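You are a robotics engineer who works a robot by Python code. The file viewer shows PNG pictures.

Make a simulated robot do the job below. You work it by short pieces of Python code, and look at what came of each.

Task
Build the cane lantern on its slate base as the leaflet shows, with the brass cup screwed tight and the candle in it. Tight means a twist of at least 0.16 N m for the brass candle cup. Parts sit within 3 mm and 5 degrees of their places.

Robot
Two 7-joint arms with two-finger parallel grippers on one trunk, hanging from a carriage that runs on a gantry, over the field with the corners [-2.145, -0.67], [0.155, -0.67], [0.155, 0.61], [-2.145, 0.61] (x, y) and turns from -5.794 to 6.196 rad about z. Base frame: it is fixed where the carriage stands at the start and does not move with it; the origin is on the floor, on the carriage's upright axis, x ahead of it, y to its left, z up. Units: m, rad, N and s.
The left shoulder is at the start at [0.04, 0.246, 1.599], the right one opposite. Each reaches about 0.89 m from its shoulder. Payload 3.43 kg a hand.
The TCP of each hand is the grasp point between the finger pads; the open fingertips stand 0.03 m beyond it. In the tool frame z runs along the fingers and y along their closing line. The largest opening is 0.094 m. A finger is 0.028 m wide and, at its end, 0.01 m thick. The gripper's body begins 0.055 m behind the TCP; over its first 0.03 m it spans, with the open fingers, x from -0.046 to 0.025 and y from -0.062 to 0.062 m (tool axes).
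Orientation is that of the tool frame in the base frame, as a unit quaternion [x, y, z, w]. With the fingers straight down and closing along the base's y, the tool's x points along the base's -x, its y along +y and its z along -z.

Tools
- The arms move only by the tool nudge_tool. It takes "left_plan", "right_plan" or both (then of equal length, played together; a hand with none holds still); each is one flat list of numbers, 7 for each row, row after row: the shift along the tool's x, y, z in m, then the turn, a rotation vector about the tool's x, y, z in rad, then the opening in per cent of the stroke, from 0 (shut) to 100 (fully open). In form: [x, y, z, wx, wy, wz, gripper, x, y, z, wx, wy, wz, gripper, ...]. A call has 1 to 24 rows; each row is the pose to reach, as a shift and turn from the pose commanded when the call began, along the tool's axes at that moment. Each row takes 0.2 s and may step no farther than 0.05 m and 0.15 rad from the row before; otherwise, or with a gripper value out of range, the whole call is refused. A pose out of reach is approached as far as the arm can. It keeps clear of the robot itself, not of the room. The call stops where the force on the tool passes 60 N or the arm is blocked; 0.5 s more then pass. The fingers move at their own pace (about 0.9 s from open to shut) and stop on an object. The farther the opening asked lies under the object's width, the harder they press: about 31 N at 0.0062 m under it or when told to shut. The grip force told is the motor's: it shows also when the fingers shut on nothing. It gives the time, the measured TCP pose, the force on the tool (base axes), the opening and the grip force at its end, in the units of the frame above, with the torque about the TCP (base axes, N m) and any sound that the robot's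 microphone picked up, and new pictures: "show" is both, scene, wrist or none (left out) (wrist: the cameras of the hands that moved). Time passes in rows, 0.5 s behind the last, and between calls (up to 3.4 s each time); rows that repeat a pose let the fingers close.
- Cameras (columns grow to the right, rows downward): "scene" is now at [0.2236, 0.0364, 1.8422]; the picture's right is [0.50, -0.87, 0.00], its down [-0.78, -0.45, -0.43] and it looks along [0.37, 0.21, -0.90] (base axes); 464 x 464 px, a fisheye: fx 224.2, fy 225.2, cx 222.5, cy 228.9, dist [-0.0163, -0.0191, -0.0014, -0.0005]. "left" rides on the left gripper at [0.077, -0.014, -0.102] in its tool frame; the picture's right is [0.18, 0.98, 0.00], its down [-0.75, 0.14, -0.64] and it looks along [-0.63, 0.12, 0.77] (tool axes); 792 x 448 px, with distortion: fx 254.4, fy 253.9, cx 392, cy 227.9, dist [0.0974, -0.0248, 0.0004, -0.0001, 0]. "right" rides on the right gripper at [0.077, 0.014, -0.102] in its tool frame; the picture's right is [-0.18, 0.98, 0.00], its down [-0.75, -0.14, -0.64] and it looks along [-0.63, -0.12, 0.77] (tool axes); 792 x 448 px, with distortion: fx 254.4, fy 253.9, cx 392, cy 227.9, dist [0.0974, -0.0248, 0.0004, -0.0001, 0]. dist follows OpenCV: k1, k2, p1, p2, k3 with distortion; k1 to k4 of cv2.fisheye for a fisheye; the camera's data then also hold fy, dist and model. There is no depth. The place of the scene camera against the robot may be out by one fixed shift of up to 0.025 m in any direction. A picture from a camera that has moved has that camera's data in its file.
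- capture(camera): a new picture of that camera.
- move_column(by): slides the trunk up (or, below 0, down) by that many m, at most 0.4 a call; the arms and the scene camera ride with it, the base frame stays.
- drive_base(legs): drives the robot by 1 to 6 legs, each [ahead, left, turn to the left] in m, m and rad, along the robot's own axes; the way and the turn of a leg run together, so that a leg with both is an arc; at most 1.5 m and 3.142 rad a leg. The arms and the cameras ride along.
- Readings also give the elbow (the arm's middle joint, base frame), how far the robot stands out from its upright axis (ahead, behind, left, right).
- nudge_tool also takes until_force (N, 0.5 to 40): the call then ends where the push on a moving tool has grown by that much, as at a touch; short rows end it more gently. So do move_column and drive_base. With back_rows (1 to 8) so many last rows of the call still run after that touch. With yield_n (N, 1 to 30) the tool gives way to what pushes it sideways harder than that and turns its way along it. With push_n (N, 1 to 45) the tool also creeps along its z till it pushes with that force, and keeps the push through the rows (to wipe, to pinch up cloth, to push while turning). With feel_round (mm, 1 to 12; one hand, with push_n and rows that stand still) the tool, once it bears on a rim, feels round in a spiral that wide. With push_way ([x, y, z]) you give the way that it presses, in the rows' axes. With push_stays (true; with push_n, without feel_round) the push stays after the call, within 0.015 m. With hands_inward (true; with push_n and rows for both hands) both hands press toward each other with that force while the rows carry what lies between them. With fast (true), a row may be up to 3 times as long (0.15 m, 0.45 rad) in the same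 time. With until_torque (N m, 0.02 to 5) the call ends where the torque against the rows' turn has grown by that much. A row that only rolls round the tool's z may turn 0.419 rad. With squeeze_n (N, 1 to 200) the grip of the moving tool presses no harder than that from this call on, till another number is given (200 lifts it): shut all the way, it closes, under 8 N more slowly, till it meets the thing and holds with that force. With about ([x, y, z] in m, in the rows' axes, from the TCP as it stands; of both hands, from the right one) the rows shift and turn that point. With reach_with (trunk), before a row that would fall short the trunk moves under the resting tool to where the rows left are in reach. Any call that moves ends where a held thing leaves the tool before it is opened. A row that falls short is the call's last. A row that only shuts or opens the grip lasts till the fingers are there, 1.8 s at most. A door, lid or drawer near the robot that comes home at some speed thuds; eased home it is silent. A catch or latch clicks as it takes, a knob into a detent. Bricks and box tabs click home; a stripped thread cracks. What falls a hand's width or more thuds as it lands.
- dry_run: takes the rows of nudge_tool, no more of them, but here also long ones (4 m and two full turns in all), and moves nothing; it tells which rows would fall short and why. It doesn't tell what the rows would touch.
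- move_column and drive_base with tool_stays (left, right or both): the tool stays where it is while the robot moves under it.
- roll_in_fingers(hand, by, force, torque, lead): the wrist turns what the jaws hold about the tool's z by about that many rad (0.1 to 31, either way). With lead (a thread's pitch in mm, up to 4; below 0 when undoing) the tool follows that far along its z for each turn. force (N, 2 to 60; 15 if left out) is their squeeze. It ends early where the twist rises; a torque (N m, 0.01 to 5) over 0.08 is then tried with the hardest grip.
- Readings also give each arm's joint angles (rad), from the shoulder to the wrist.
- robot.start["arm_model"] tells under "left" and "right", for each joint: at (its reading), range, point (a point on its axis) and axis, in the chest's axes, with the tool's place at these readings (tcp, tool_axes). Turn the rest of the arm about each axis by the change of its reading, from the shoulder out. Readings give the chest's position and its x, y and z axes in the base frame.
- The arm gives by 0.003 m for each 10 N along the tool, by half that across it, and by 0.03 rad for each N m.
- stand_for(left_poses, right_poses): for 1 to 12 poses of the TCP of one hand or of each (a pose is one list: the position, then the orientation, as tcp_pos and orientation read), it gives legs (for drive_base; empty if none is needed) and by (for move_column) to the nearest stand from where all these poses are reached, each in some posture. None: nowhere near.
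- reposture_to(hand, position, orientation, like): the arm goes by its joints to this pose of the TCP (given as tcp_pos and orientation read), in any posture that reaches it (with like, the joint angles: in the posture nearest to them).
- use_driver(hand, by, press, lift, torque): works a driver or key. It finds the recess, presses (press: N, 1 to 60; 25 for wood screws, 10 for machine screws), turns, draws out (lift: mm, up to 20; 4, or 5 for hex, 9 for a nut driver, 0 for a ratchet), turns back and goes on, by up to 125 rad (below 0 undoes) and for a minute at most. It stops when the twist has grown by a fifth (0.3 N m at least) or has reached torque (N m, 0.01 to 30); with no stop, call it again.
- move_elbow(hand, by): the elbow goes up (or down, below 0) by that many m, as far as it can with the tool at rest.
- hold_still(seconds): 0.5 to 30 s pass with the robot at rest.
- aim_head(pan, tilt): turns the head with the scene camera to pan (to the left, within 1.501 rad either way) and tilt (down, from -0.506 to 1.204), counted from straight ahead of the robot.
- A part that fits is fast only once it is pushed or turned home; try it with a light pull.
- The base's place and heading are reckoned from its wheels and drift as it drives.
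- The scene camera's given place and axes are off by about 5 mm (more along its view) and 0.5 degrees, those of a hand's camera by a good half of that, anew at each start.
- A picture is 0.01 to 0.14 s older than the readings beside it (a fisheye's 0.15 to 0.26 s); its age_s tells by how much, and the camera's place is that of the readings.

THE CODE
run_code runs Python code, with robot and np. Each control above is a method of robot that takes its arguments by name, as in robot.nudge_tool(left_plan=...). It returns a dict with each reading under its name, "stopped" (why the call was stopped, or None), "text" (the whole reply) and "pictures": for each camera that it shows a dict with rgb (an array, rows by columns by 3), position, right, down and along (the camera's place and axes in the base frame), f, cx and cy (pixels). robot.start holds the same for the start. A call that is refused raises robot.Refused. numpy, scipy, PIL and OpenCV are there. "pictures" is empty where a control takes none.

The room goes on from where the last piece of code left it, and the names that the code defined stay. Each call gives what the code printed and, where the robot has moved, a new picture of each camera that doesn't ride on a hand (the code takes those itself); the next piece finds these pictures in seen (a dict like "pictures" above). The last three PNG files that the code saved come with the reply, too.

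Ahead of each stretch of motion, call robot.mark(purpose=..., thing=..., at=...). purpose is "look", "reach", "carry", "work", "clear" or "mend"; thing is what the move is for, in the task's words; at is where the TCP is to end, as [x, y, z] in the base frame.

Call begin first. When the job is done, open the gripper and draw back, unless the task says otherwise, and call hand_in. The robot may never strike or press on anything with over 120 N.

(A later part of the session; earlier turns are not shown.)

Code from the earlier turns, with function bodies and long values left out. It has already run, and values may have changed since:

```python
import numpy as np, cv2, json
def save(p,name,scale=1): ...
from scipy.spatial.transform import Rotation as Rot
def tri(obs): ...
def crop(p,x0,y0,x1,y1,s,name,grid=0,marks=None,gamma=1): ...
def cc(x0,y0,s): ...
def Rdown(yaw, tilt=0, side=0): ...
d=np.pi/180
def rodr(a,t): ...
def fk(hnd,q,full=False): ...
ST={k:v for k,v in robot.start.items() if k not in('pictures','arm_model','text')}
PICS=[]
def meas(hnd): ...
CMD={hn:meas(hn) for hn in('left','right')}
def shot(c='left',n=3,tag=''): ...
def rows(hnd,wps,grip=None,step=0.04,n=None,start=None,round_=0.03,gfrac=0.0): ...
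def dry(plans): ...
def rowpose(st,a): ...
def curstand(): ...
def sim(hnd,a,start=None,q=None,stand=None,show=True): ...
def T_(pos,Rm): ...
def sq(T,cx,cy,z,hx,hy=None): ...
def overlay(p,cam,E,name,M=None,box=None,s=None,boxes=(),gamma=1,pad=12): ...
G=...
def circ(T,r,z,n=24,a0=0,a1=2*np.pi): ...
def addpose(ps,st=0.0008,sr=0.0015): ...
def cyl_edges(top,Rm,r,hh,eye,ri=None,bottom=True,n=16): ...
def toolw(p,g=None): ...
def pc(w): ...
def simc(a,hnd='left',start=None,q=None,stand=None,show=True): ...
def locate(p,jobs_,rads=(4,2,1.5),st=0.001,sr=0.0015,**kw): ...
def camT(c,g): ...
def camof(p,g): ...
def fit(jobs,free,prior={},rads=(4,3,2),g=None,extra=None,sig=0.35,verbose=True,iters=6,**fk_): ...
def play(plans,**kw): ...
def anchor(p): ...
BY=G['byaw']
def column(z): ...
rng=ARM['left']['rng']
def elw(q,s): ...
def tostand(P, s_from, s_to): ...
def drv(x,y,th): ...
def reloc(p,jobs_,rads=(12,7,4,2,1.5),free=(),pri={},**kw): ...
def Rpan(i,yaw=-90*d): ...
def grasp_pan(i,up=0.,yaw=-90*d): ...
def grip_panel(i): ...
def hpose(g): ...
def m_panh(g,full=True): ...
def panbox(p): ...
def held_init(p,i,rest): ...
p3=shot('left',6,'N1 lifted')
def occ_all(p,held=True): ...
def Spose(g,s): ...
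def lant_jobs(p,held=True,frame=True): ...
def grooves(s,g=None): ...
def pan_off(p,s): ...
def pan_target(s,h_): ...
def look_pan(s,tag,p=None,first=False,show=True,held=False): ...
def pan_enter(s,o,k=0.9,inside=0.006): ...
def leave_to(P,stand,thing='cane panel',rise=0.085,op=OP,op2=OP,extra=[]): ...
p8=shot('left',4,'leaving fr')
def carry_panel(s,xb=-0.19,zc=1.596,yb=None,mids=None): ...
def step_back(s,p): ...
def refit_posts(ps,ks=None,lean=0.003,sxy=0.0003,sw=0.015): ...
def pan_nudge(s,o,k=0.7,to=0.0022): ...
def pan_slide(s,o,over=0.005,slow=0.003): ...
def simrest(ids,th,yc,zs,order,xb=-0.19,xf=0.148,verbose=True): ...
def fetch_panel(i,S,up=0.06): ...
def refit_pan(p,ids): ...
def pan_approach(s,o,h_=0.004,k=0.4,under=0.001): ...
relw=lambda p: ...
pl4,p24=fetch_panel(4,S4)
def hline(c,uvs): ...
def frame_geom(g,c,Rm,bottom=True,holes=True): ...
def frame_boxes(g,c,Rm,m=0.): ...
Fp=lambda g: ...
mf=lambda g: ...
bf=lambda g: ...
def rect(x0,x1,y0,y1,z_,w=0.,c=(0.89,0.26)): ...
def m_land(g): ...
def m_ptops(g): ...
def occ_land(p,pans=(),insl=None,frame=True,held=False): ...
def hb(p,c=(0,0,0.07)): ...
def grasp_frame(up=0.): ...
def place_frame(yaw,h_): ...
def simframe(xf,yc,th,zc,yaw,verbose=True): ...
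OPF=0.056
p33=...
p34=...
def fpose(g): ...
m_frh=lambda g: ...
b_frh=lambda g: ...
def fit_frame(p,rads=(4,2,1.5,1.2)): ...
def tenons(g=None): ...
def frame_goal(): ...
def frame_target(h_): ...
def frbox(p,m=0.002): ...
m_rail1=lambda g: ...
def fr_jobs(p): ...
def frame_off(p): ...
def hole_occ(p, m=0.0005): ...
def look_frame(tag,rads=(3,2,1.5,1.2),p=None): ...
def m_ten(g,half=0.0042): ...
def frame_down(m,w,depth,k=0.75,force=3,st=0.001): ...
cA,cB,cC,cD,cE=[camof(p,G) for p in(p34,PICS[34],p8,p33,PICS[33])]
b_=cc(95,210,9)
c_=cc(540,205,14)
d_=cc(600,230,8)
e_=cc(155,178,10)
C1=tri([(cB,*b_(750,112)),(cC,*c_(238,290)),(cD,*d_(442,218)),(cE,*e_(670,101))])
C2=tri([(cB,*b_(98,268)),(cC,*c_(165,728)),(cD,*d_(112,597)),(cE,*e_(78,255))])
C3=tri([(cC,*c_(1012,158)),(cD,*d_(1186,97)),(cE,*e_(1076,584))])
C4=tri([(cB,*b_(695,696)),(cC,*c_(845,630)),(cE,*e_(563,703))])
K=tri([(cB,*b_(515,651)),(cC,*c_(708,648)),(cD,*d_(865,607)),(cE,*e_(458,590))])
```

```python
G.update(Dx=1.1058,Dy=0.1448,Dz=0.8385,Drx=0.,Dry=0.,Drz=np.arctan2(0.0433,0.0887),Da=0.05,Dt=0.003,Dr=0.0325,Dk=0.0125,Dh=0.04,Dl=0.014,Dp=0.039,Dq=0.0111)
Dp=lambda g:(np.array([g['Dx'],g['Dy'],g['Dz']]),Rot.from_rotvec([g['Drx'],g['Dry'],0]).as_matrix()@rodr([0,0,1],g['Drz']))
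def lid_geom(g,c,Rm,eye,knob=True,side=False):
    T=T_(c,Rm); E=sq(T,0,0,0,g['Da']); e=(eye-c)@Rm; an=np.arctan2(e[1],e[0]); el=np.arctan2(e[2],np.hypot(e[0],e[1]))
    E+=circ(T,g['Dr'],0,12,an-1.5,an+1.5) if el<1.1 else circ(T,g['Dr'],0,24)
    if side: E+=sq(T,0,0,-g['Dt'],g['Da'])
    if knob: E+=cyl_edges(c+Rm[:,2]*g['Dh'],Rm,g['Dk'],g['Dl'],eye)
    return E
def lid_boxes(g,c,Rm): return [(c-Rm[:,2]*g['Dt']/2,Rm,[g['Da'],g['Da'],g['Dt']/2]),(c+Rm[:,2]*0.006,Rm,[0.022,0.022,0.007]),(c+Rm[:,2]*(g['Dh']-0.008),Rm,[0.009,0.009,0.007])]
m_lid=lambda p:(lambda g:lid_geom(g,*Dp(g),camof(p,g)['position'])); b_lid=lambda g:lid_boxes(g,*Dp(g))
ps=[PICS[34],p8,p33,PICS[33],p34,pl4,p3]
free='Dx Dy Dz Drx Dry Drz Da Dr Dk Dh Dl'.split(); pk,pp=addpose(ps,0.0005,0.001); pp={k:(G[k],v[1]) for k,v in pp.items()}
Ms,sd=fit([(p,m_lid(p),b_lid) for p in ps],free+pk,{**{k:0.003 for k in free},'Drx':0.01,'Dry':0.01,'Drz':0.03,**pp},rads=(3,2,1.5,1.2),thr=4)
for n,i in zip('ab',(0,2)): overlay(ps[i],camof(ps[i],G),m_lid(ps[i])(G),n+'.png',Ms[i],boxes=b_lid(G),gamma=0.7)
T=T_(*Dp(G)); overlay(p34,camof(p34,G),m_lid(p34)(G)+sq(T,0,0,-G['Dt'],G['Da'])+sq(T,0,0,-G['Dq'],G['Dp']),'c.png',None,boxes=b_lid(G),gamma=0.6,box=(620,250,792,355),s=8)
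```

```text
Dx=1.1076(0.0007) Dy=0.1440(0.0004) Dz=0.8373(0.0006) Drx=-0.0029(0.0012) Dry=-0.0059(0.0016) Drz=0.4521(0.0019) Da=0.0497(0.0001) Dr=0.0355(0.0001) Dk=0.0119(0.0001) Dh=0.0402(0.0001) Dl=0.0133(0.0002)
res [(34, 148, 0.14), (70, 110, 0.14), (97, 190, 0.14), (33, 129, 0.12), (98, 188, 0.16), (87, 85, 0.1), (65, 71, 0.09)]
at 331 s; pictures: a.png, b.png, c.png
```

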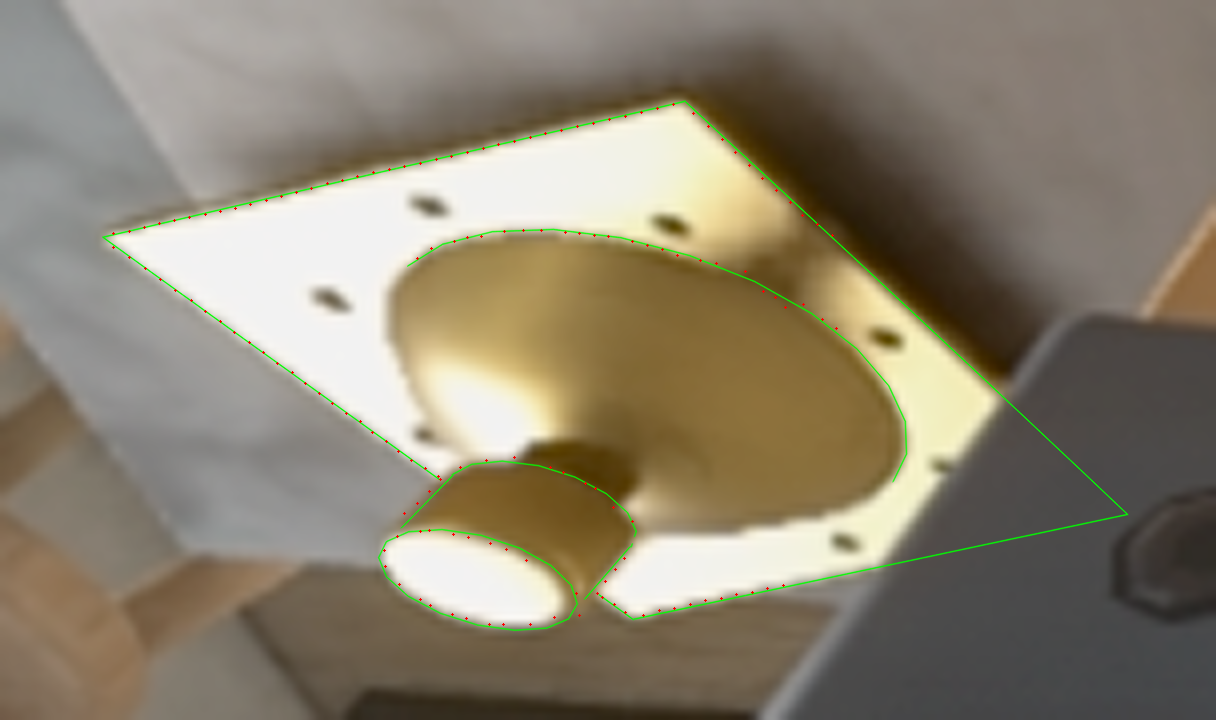

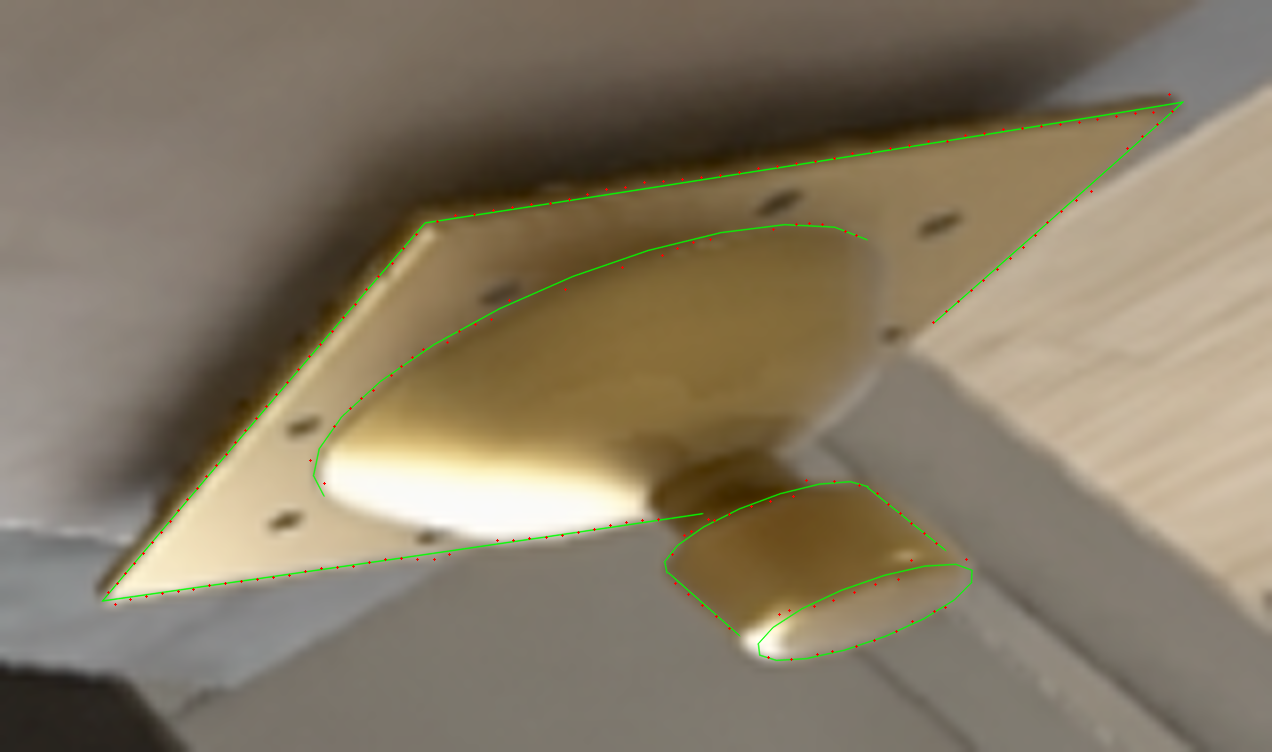

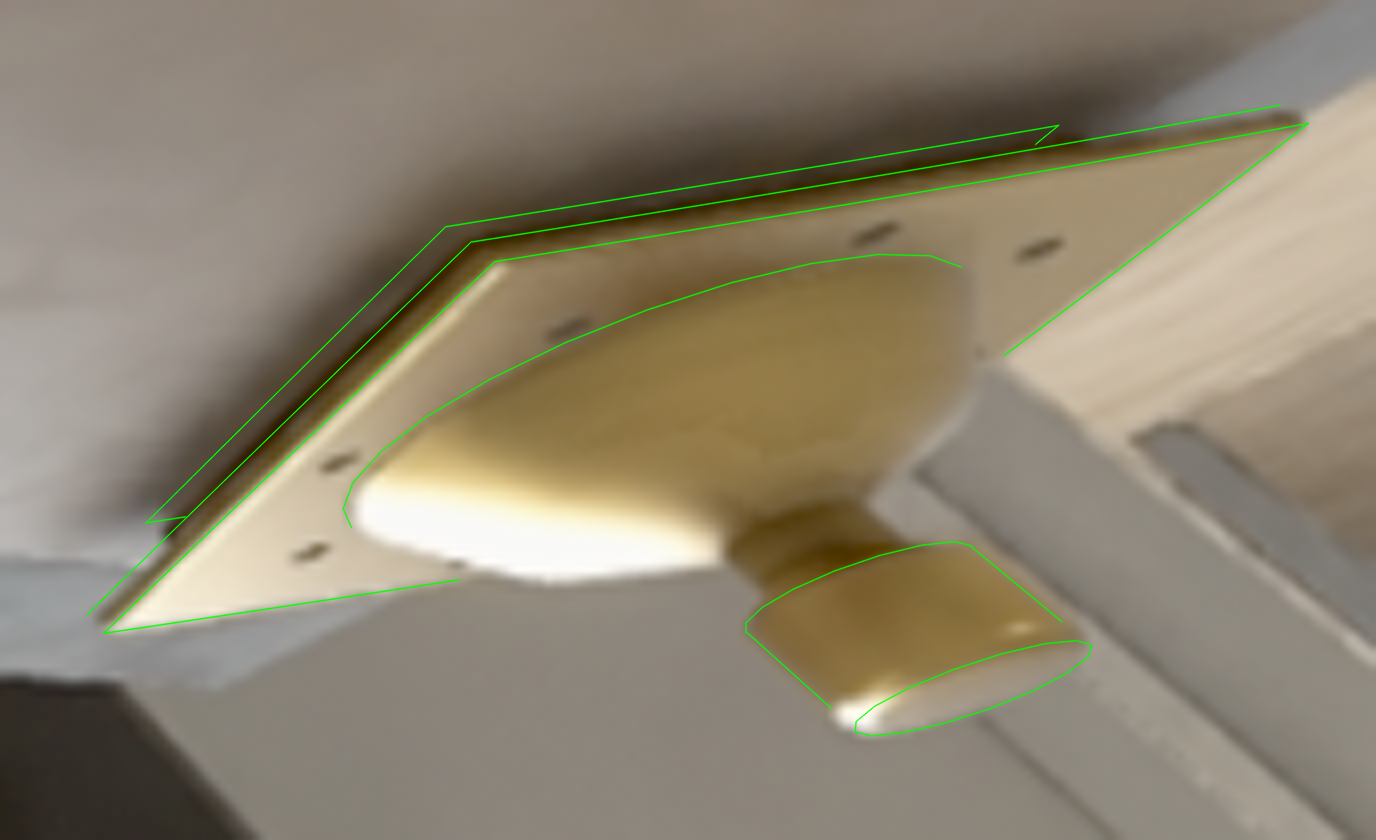

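```python
G.update(Drx=0.,Dry=0.,Dt=0.002,Dq=0.009,Dp=0.0392,Dx=1.1068,Dy=0.1443,Dz=0.8375)
T=T_(*Dp(G)); E=[]
for r_,z_ in((0.007,0.0177),(0.007,0.026),(0.015,0.0163),(0.025,0.0128),(0.032,0.0078)): E+=circ(T,r_,z_,24)
overlay(p33,camof(p33,G),E+m_lid(p33)(G),'a.png',None,gamma=0.7,box=(600,230,760,325),s=8)
KZ=0.0205; KH=0.034
def grasp_lid(al,ph,up=0.,back=0.):
    R_=Rdown(al-np.pi,-ph); c,Rm=Dp(G); return c+[0,0,KH+up]-R_.apply([0,0,KZ+back]),R_
FZ=G['bz']+G['pL']+G['ft']
def place_lid(al,ph,k,h_):
    dl=BY-G['Drz']+k*np.pi/2; R_=Rdown(al+dl-np.pi,-ph); return np.array([G['bx'],G['by'],FZ+G['Dt']+KH+h_])-R_.apply([0,0,KZ]),R_
def simlid(al,ph,zc,k,xb,yc=None,xf=0.146,verbose=True):
    q=np.array(ST['left_joint angles']); P=CMD['left']; s=curstand(); yc=yc or s[1]; th=s[2]
    def mv(wps,lab):
        nonlocal q,P
        a=rows('left',wps,start=P,round_=0.03); Q=sim('left',a,P,q,s,False); q=Q[-1]
        e=max(np.linalg.norm(rodr([0,0,1],s[2])@fk('left',qq)[0]+[s[0],s[1],s[3]]-rowpose(P,r_)[0]) for qq,r_ in zip(Q,a)); P=wps[-1]
        m=np.minimum(Q-rng[:,0],rng[:,1]-Q).min(0)
        if verbose: print('%-8s'%lab,len(a),q.round(2),'mar %.2f J%d'%(m.min(),m.argmin()+1),'err %.4f'%e,'J4min %.2f'%Q[:,3].min(),'dq %.2f'%np.abs(np.diff(Q,axis=0)).max(),P[0].round(3),elw(q,s).round(2))
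    def base(s2):
        nonlocal P,s
        P=tostand(P,s,s2); s=s2
    sp=(xf,yc,th,zc); mv([(P[0]+[0,0,0.05],P[1]),tostand(grasp_lid(al,ph,0.03,0.02),sp,s)],'out'); base(sp); mv([grasp_lid(al,ph)],'grasp')
    base((xf,yc,th,1.596)); sq_=(xb,yc,th,1.596); mv([tostand(place_lid(al,ph,k,0.035),sq_,s)],'in'); base(sq_); mv([place_lid(al,ph,k,0)],'down')
for al,ph,zc,k,xb in((-12,30,1.32,1,-0.19),(-12,35,1.36,1,-0.19),(-12,30,1.32,0,0.146),(-12,35,1.36,0,0.146)):
    print('--',al,ph,zc,k,xb); simlid(al*d,ph*d,zc,k,xb)
```

```text
-- -12 30 1.32 1 -0.19
out      16 [ 0.04  1.51 -0.6   0.84 -0.67 -0.01 -0.9 ] mar 0.29 J4 err 0.0001 J4min 0.84 dq 0.26 [0.994 0.149 1.211] [0.64 0.31 1.56]
grasp    3 [ 0.33  1.29 -0.62  0.51 -0.7  -0.07 -1.23] mar 0.48 J4 err 0.0001 J4min 0.51 dq 0.17 [1.097 0.146 0.889] [0.72 0.28 1.22]
in       11 [-0.44  1.77 -0.86  2.06 -0.44 -0.8   0.33] mar 0.46 J4 err 0.0001 J4min 0.74 dq 0.38 [0.751 0.263 1.117] [0.73 0.3  1.63]
down     2 [-0.45  1.64 -0.83  1.96 -0.43 -0.82  0.24] mar 0.50 J4 err 0.0000 J4min 1.96 dq 0.06 [0.415 0.263 1.082] [0.4  0.32 1.59]
-- -12 35 1.36 1 -0.19
out      16 [ 0.1   1.46 -0.8   0.87 -0.48 -0.08 -0.81] mar 0.29 J4 err 0.0002 J4min 0.87 dq 0.22 [0.991 0.149 1.169] [0.64 0.31 1.54]
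grasp    3 [ 0.31  1.24 -0.82  0.52 -0.49 -0.04 -1.08] mar 0.49 J4 err 0.0002 J4min 0.52 dq 0.17 [1.095 0.147 0.888] [0.71 0.28 1.24]
in       11 [-0.32  1.69 -0.93  2.06 -0.56 -0.94  0.36] mar 0.46 J4 err 0.0001 J4min 0.74 dq 0.28 [0.75  0.263 1.116] [0.73 0.32 1.6 ]
down     2 [-0.32  1.58 -0.92  1.96 -0.5  -0.96  0.26] mar 0.51 J4 err 0.0000 J4min 1.96 dq 0.05 [0.414 0.263 1.081] [0.4  0.33 1.57]
-- -12 30 1.32 0 0.146
out      16 [ 0.04  1.51 -0.6   0.84 -0.67 -0.01 -0.9 ] mar 0.29 J4 err 0.0001 J4min 0.84 dq 0.26 [0.994 0.149 1.211] [0.64 0.31 1.56]
grasp    3 [ 0.33  1.29 -0.62  0.51 -0.7  -0.07 -1.23] mar 0.48 J4 err 0.0001 J4min 0.51 dq 0.17 [1.097 0.146 0.889] [0.72 0.28 1.22]
in       19 [-0.75  1.1  -1.22  2.33  1.21 -0.52 -2.71] mar 0.17 J4 err 0.0001 J4min 0.77 dq 0.41 [0.424 0.274 1.117] [0.67 0.45 1.46]
down     2 [-0.7   1.05 -1.21  2.21  1.12 -0.53 -2.62] mar 0.24 J4 err 0.0000 J4min 2.21 dq 0.06 [0.424 0.274 1.082] [0.66 0.45 1.44]
-- -12 35 1.36 0 0.146
out      16 [ 0.1   1.46 -0.8   0.87 -0.48 -0.08 -0.81] mar 0.29 J4 err 0.0002 J4min 0.87 dq 0.22 [0.991 0.149 1.169] [0.64 0.31 1.54]
grasp    3 [ 0.31  1.24 -0.82  0.52 -0.49 -0.04 -1.08] mar 0.49 J4 err 0.0002 J4min 0.52 dq 0.17 [1.095 0.147 0.888] [0.71 0.28 1.24]
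in       19 [-0.69  1.07 -1.32  2.28  1.29 -0.41 -2.71] mar 0.18 J5 err 0.0001 J4min 0.76 dq 0.29 [0.424 0.276 1.116] [0.66 0.45 1.45]
down     2 [-0.65  1.03 -1.31  2.16  1.22 -0.43 -2.63] mar 0.21 J5 err 0.0000 J4min 2.16 dq 0.06 [0.424 0.276 1.081] [0.65 0.45 1.43]
at 331 s; pictures: a.png
```

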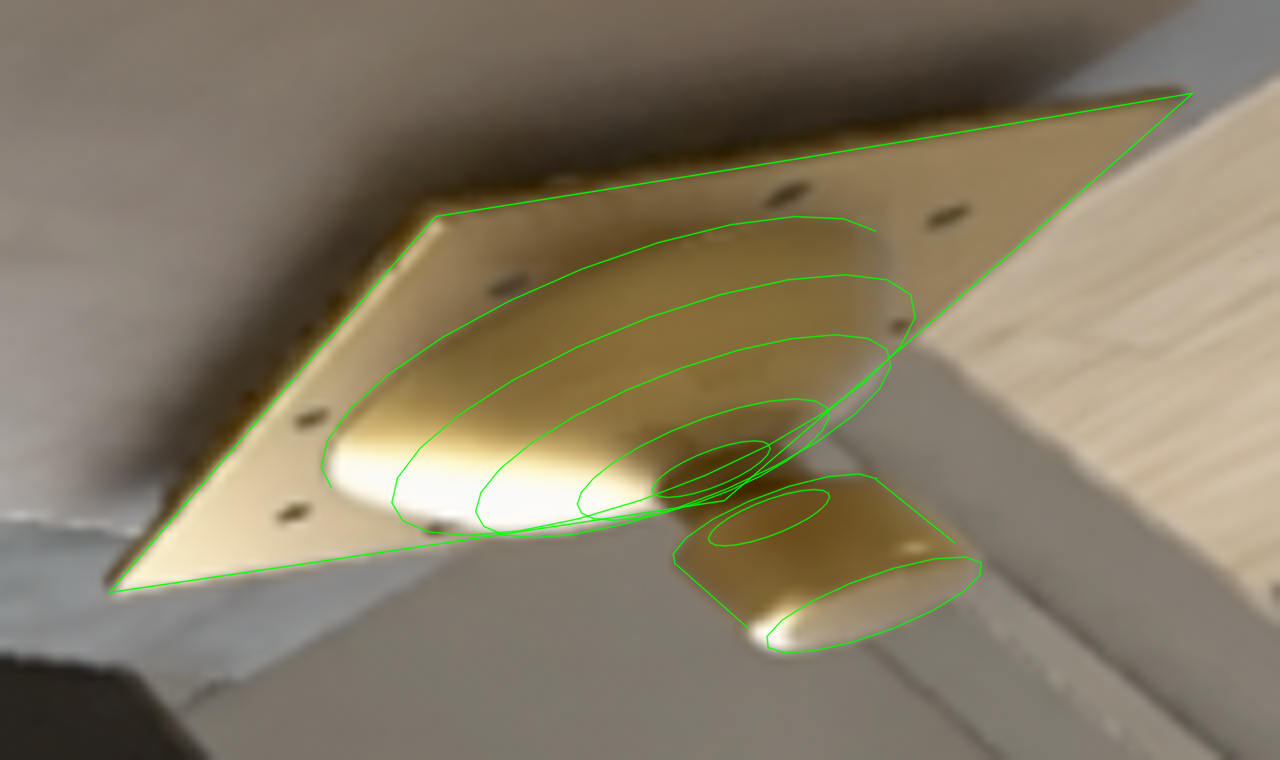

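```python
t,Rt=CMD['left']; robot.mark(purpose='clear',thing='top frame',at=[float(x) for x in t+[0,0,0.05]])
play({'left':np.array([[0,0,0,0,0,0,pc(OPF)]])}); p39=shot('left',6,'frame released')
M=fit_frame(p39,(4,2,1.5,1.2)); p39,m,w,D=look_frame('',p=p39); save(p39,'a.png',2)
```

```text
t 331.3 stopped None tcp [0.4668 0.2226 1.0446] yaw -133.84 z [ 0.004  0.006 -1.   ] F [0.4, -0.1, -0.2] M [-0.01, -0.04, 0.0] open 0.0554 0.0 q [-0.04  1.46 -1.15  2.08 -0.46 -0.58  0.9 ]
hx=-0.0003(0.0000) hy=-0.0580(0.0000) hz=0.0151(0.0001) hrx=0.0005(0.0018) hry=0.0062(0.0011) hrz=-0.0037(0.0005)
res [(1103, 287, 0.34)]
res [(103, 105, 0.13), (103, 40, 0.41), (103, 29, 0.31)]
pose corr [ 0.3  0.3  0.4 -0.5  0.   2.8]
hole-tenon mm {'far': [0.3, -0.7, -10.1], 'right': [-0.3, -1.1, -11.5], 'near': [-0.5, -0.7, -11.3], 'left': [-0.4, -0.7, -9.8]} mean [ -0.2   -0.8  -10.69] yaw mrad 0.1
res [(103, 106, 0.15), (103, 41, 0.57), (103, 29, 0.26), (103, 28, 0.61)]
pose corr [ 0.8 -0.6  0.8  2.3  0.4  0.6]
innov [-0.9 -1.5  0.1  2.   0.5 -1.5] err now [-0.8 -1.3  0.1  1.8  0.4 -1.5]
hole-tenon mm {'far': [0.7, -1.2, -9.7], 'right': [-0.1, -1.5, -11.4], 'near': [-0.1, -0.9, -10.9], 'left': [0.2, -1.1, -9.2]} mean [  0.18  -1.18 -10.33] yaw mrad -2.1
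at 331 s; pictures: scene, b.png, c.png, a.png
```

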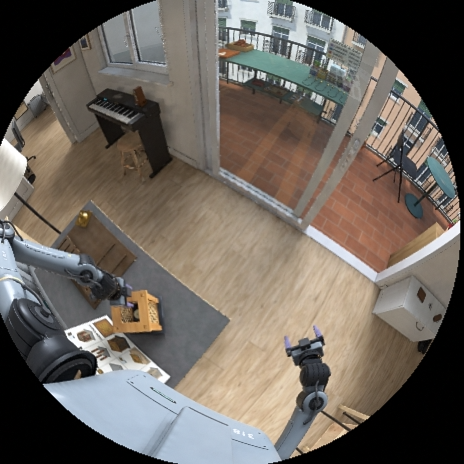

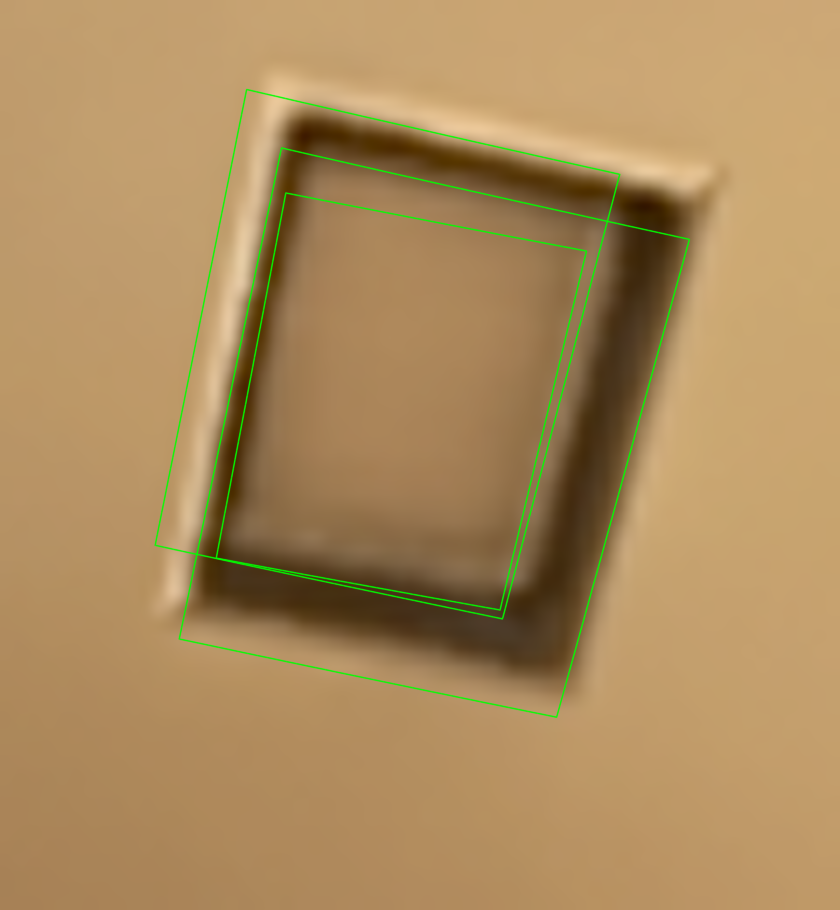

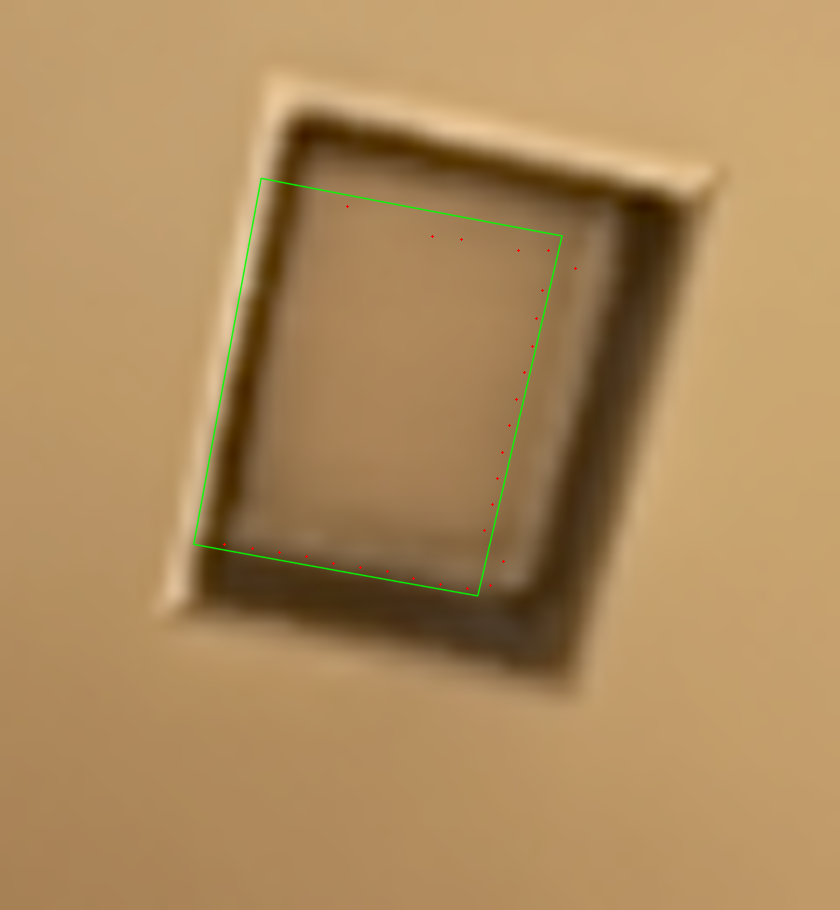

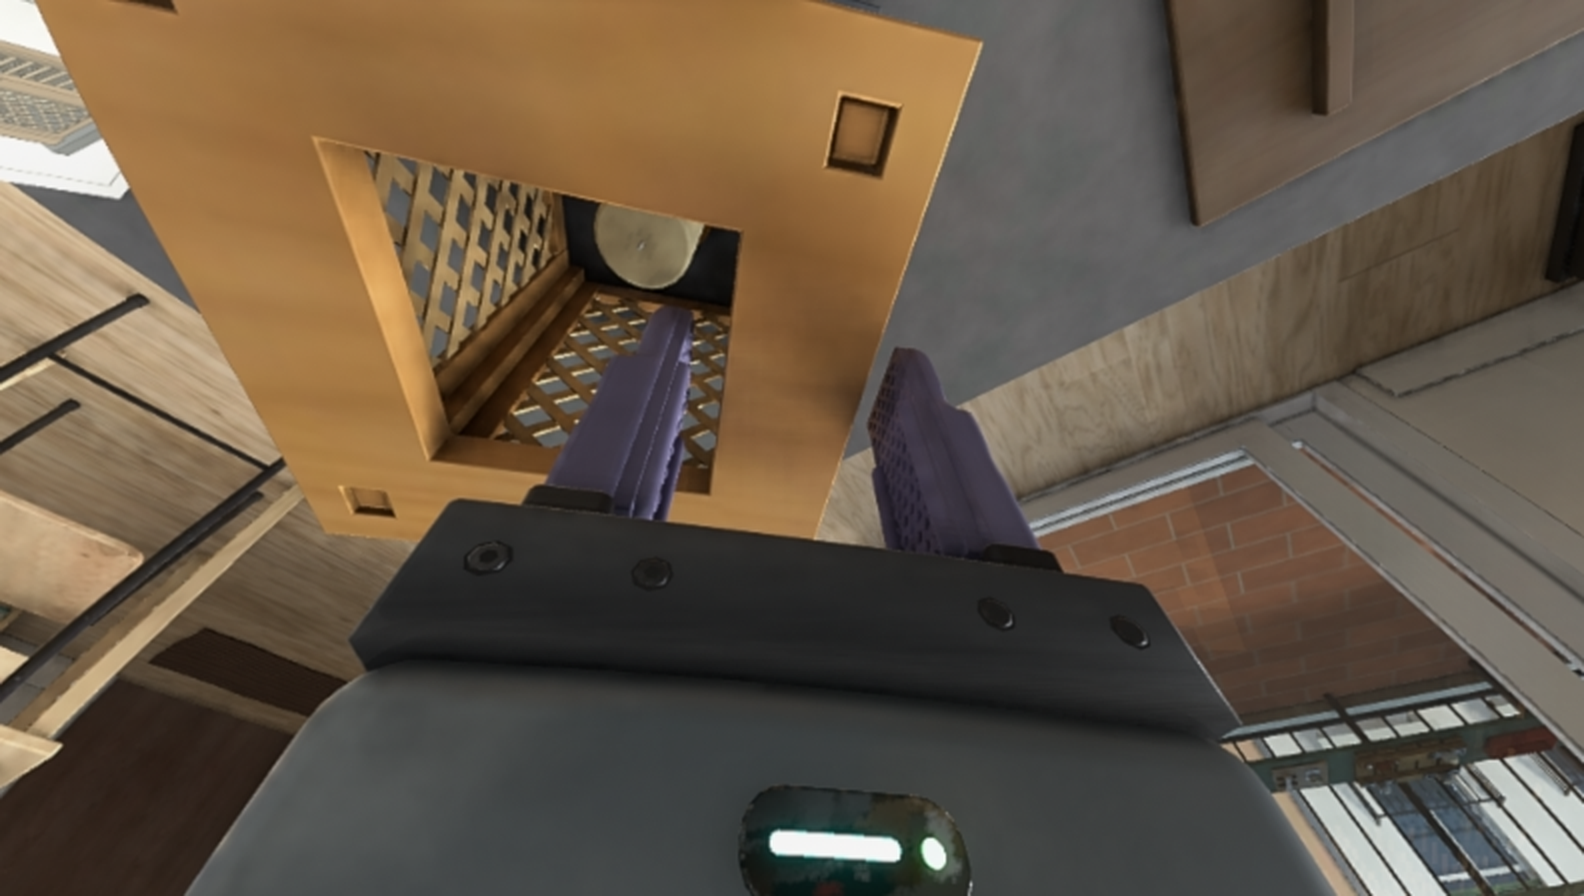

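```python
G.update(hx=0.0005,hy=-0.058,hz=0.016,hrx=0.,hry=-0.003,hrz=-0.002)
M=fit_frame(p39,(8,5,3,2,1.5)); overlay(p39,camT('left',G),m_frh(G),'a.png',M,box=(0,0,520,290),s=3,boxes=b_frh(G),gamma=0.8)
Ms=locate(p39,fr_jobs(p39),thr=3,rads=(3,2,1.5),st=0.0015,sr=0.003); anchor(p39); frame_off(p39)
t,Rt=toolw(p39); c,Rm=fpose(G); print('frame top centre',(t+Rt.apply(c)).round(4),'nominal',round(FZ,4),Rot.from_matrix(Rt.as_matrix()@Rm@rodr([0,0,1],BY).T).as_rotvec().round(4))
```

```text
hx=0.0005(0.0000) hy=-0.0579(0.0000) hz=0.0149(0.0001) hrx=-0.0080(0.0015) hry=-0.0072(0.0009) hrz=-0.0048(0.0005)
res [(1103, 354, 0.32)]
res [(103, 105, 0.13), (103, 42, 0.43), (103, 29, 0.32)]
pose corr [ 0.4  0.4  0.3 -0.6  0.1  2.8]
innov [-1.  -0.7 -0.2 -1.   0.1  0.6] err now [-0.9 -0.6 -0.1 -0.9  0.1  0.5]
hole-tenon mm {'far': [0.9, -0.2, -10.2], 'right': [0.4, -0.7, -10.1], 'near': [0.1, -0.4, -10.8], 'left': [0.2, -0.3, -11.0]} mean [  0.4   -0.41 -10.54] yaw mrad 1.2
frame top centre [0.426  0.264  1.0287] nominal 1.0281 [-0.0055 -0.0037  0.0017]
at 331 s; pictures: a.png
```

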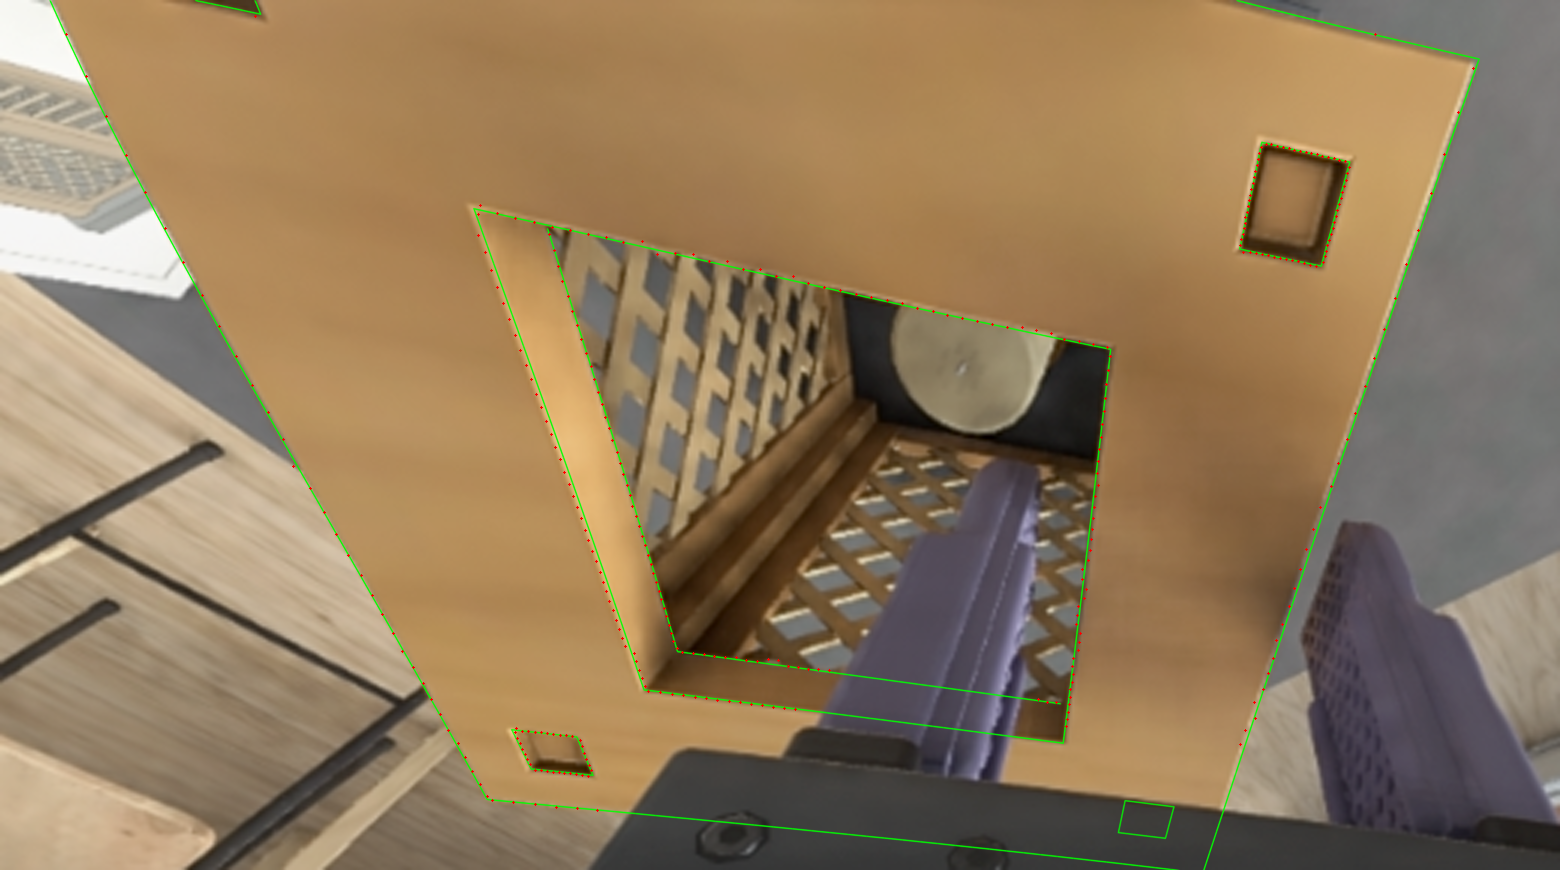

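```python
G.update(fx=0.426,fy=0.264,fz=FZ+0.0003,frx=0.,fry=0.,frz=BY+0.001)
AL,PH=-12*d,30*d; s_=curstand(); S5=(0.152,s_[1],s_[2],1.30)
simlid(AL,PH,1.30,1,-0.15,xf=0.14)
t,Rt=CMD['left']; Hh=tostand(grasp_lid(AL,PH,0.025,0.02),S5,s_)
a=rows('left',[(t+[0,0,0.055],Rt),Hh],grip=pc(0.048),round_=0.02,gfrac=0.25); Q=simc(a,show=False); print(len(a),Q[-1].round(2)); print(np.array([rowpose(CMD['left'],r_)[0] for r_ in a[:4]]).round(3))
if 'every row' in dry({'left':a})['text']:
    robot.mark(purpose='reach',thing='brass lid',at=[float(x) for x in grasp_lid(AL,PH)[0]])
    play({'left':a}); p40=shot('left',5,'to lid'); save(p40,'b.png',2)
    drv(*S5[:3]); column(S5[3]); p41=shot('left',6,'over lid'); save(p41,'a.png',2)
```

```text
out      16 [-0.03  1.53 -0.49  0.84 -0.71 -0.   -0.93] mar 0.29 J4 err 0.0002 J4min 0.84 dq 0.27 [1.    0.149 1.231] [0.64 0.31 1.57]
grasp    3 [ 0.31  1.3  -0.51  0.51 -0.75 -0.11 -1.3 ] mar 0.47 J4 err 0.0001 J4min 0.51 dq 0.19 [1.097 0.146 0.889] [0.72 0.28 1.21]
in       12 [-0.46  1.71 -0.8   2.14 -0.54 -0.91  0.4 ] mar 0.37 J4 err 0.0001 J4min 0.75 dq 0.49 [0.705 0.263 1.117] [0.73 0.31 1.61]
down     2 [-0.47  1.59 -0.79  2.04 -0.5  -0.93  0.29] mar 0.42 J4 err 0.0000 J4min 2.04 dq 0.06 [0.415 0.263 1.082] [0.44 0.33 1.57]
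16 [-0.08  1.6  -0.59  0.95 -0.62  0.03 -0.77]
[[0.469 0.224 1.063]
 [0.476 0.223 1.1  ]
 [0.514 0.218 1.11 ]
 [0.552 0.212 1.119]]
every row is in reach
t 335.1 stopped None tcp [0.9873 0.1467 1.2273] yaw 168.09 z [ 0.4886 -0.1013 -0.8666] F [0.4, -0.1, -0.3] M [-0.01, 0.02, 0.0] open 0.0484 0.0 q [-0.06  1.58 -0.57  0.93 -0.66  0.01 -0.8 ]
leg [ 0.0124  0.0983 -0.0001]
trunk travel left (down, up): [-0.748, 0.033]
robot x, y, heading: [0.1457, 0.3069, -1.446]
stand [ 0.1476  0.308  -1.4454  1.596 ] -82.81386969213355
t 336.4 stopped None tcp [1.0806 0.146  1.2276] yaw 168.09 z [ 0.4886 -0.1013 -0.8666] F [-0.9, 0.5, 1.0] M [-0.03, 0.01, 0.01] open 0.0484 0.1 q [-0.06  1.58 -0.58  0.94 -0.65  0.01 -0.79]
cmd-meas [ 0.002   0.0039 -0.    ]
['trunk travel left (down, up): [-0.452, 0.329]'] None
t 340.5 stopped None tcp [1.0819 0.1457 0.9323] yaw 168.09 z [ 0.4886 -0.1013 -0.8666] F [0.3, 0.2, -0.3] M [-0.02, 0.01, -0.01] open 0.0484 0.0 q [-0.07  1.57 -0.56  0.93 -0.66  0.   -0.8 ]
at 340 s; pictures: scene, b.png, a.png
```

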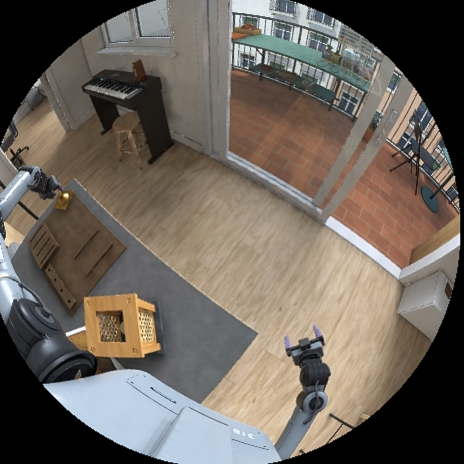

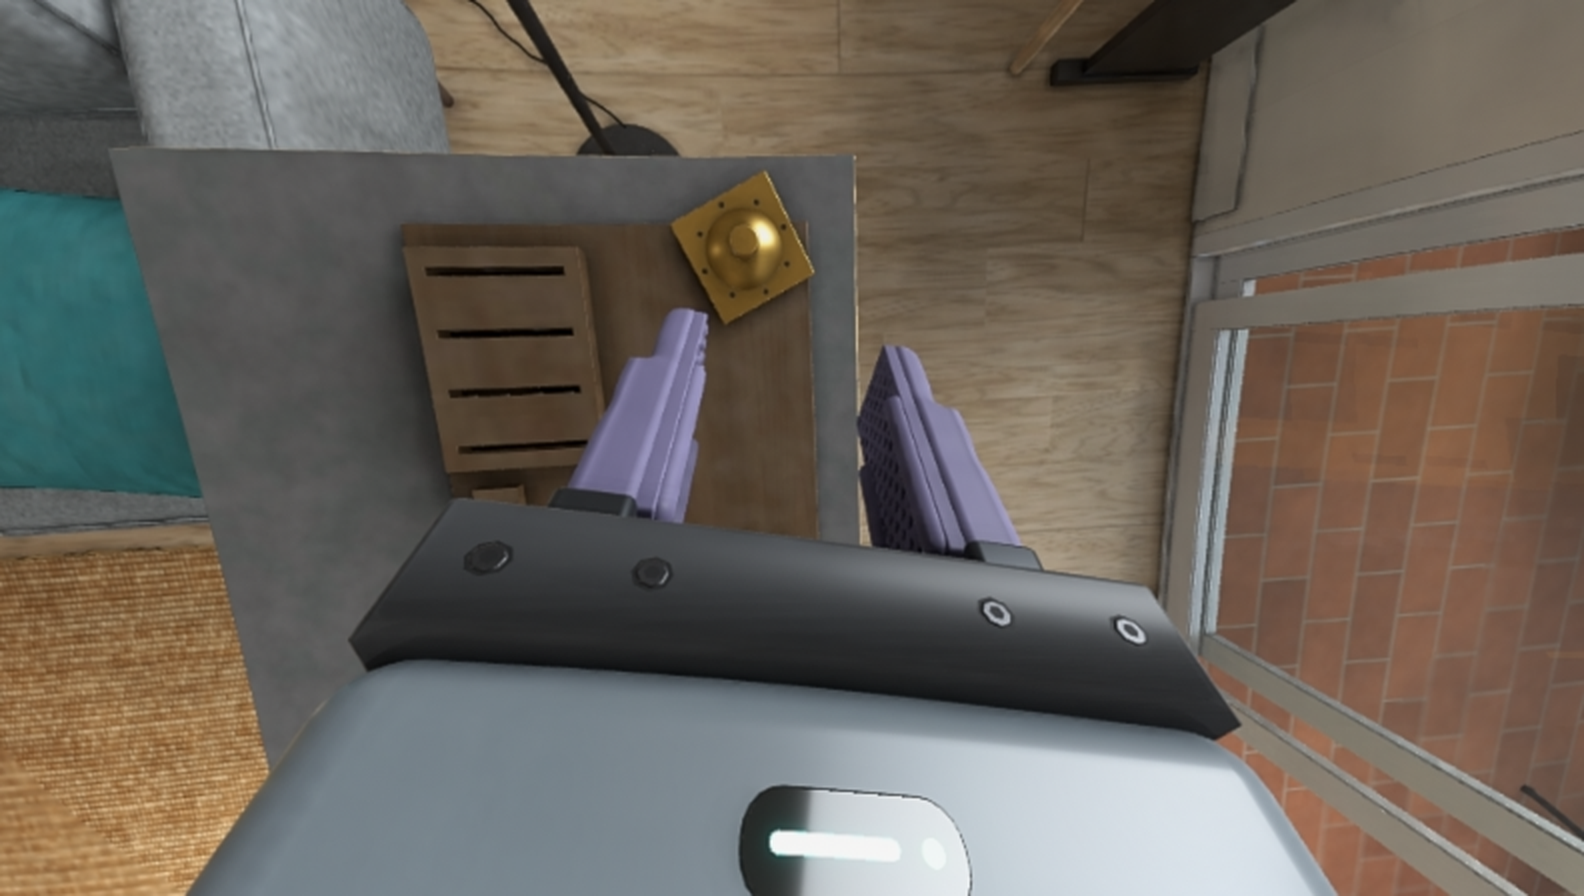

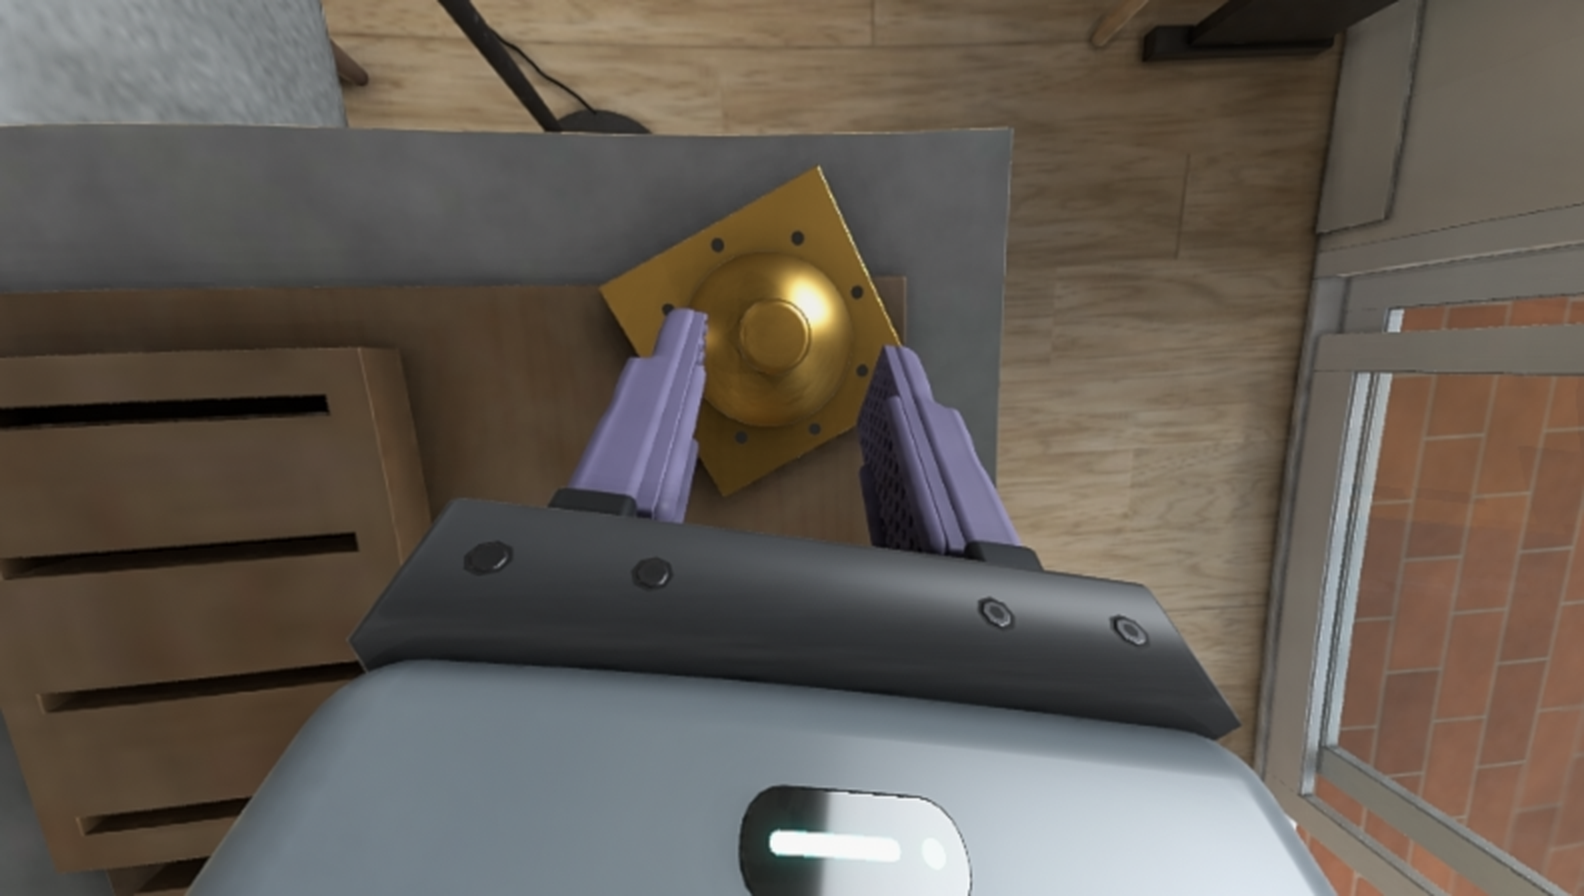

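```python
oc=lambda g:[(Dp(g)[0]-[0,0,0.003],Dp(g)[1],[0.053,0.053,0.005])]
Ms=reloc(p41,[(m_land,oc),(m_lid(p41),b_lid)],thr=3,rads=(8,5,3,2))
G['s%dx'%p40['stand']]=G['s%dx'%p40['stand']]
Ms=locate(p40,[(m_land,oc),(m_lid(p40),b_lid)],thr=3,rads=(5,3,2),st=0.002,sr=0.003)
ps=[p41,p40,PICS[34],p8,p33,PICS[33],pl4]
free='Dx Dy Dz Drz Da Dr Dk Dh'.split(); pk,pp=addpose(ps,0.0005,0.001); pp={k:(G[k],v[1]*(4 if k.startswith(('p%d_'%p41['id'],'p%d_'%p40['id'])) else 1)) for k,v in pp.items()}
Ms,sd=fit([(p,m_lid(p),b_lid) for p in ps]+[(p41,m_land,oc),(p40,m_land,oc)],free+pk,{**{k:0.002 for k in free},'Drz':0.02,**pp},rads=(2,1.5,1.2),thr=3); anchor(p41)
overlay(p41,camof(p41,G),m_lid(p41)(G)+m_land(G),'a.png',np.r_[Ms[0],Ms[-2]],box=(150,40,530,270),s=4,boxes=b_lid(G),gamma=0.7)
print(toolw(p41)[0]-grasp_lid(AL,PH,0.025,0.02)[0],meas('left')[0]-toolw(p41)[0])
```

```text
s11x=-0.0017(0.0010) s11y=0.0010(0.0017) s11t=-0.0029(0.0020)
res [(105, 141, 0.43), (105, 250, 0.45)]
pose corr [-0.   0.1 -1.6  0.6 -1.3 -0.2]
res [(104, 252, 0.21), (104, 173, 0.31)]
pose corr [-1.6  0.4  0.2  0.7 -0.5 -2.7]
Dx=1.1080(0.0001) Dy=0.1435(0.0001) Dz=0.8366(0.0003) Drz=0.4486(0.0013) Da=0.0500(0.0001) Dr=0.0358(0.0001) Dk=0.0125(0.0001) Dh=0.0402(0.0001)
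res [(105, 237, 0.21), (104, 164, 0.23), (34, 150, 0.13), (70, 112, 0.13), (97, 194, 0.24), (33, 132, 0.12), (87, 87, 0.09), (105, 144, 0.21), (104, 228, 0.13)]
innov [-0.9 -4.1 -0.6  4.1  2.1  2.1] err now [-0.  -0.1 -0.1  2.8  1.4  0.6]
[-0.0064 -0.0019  0.0003] [ 0.0001 -0.0001  0.0013]
at 340 s; pictures: a.png
```

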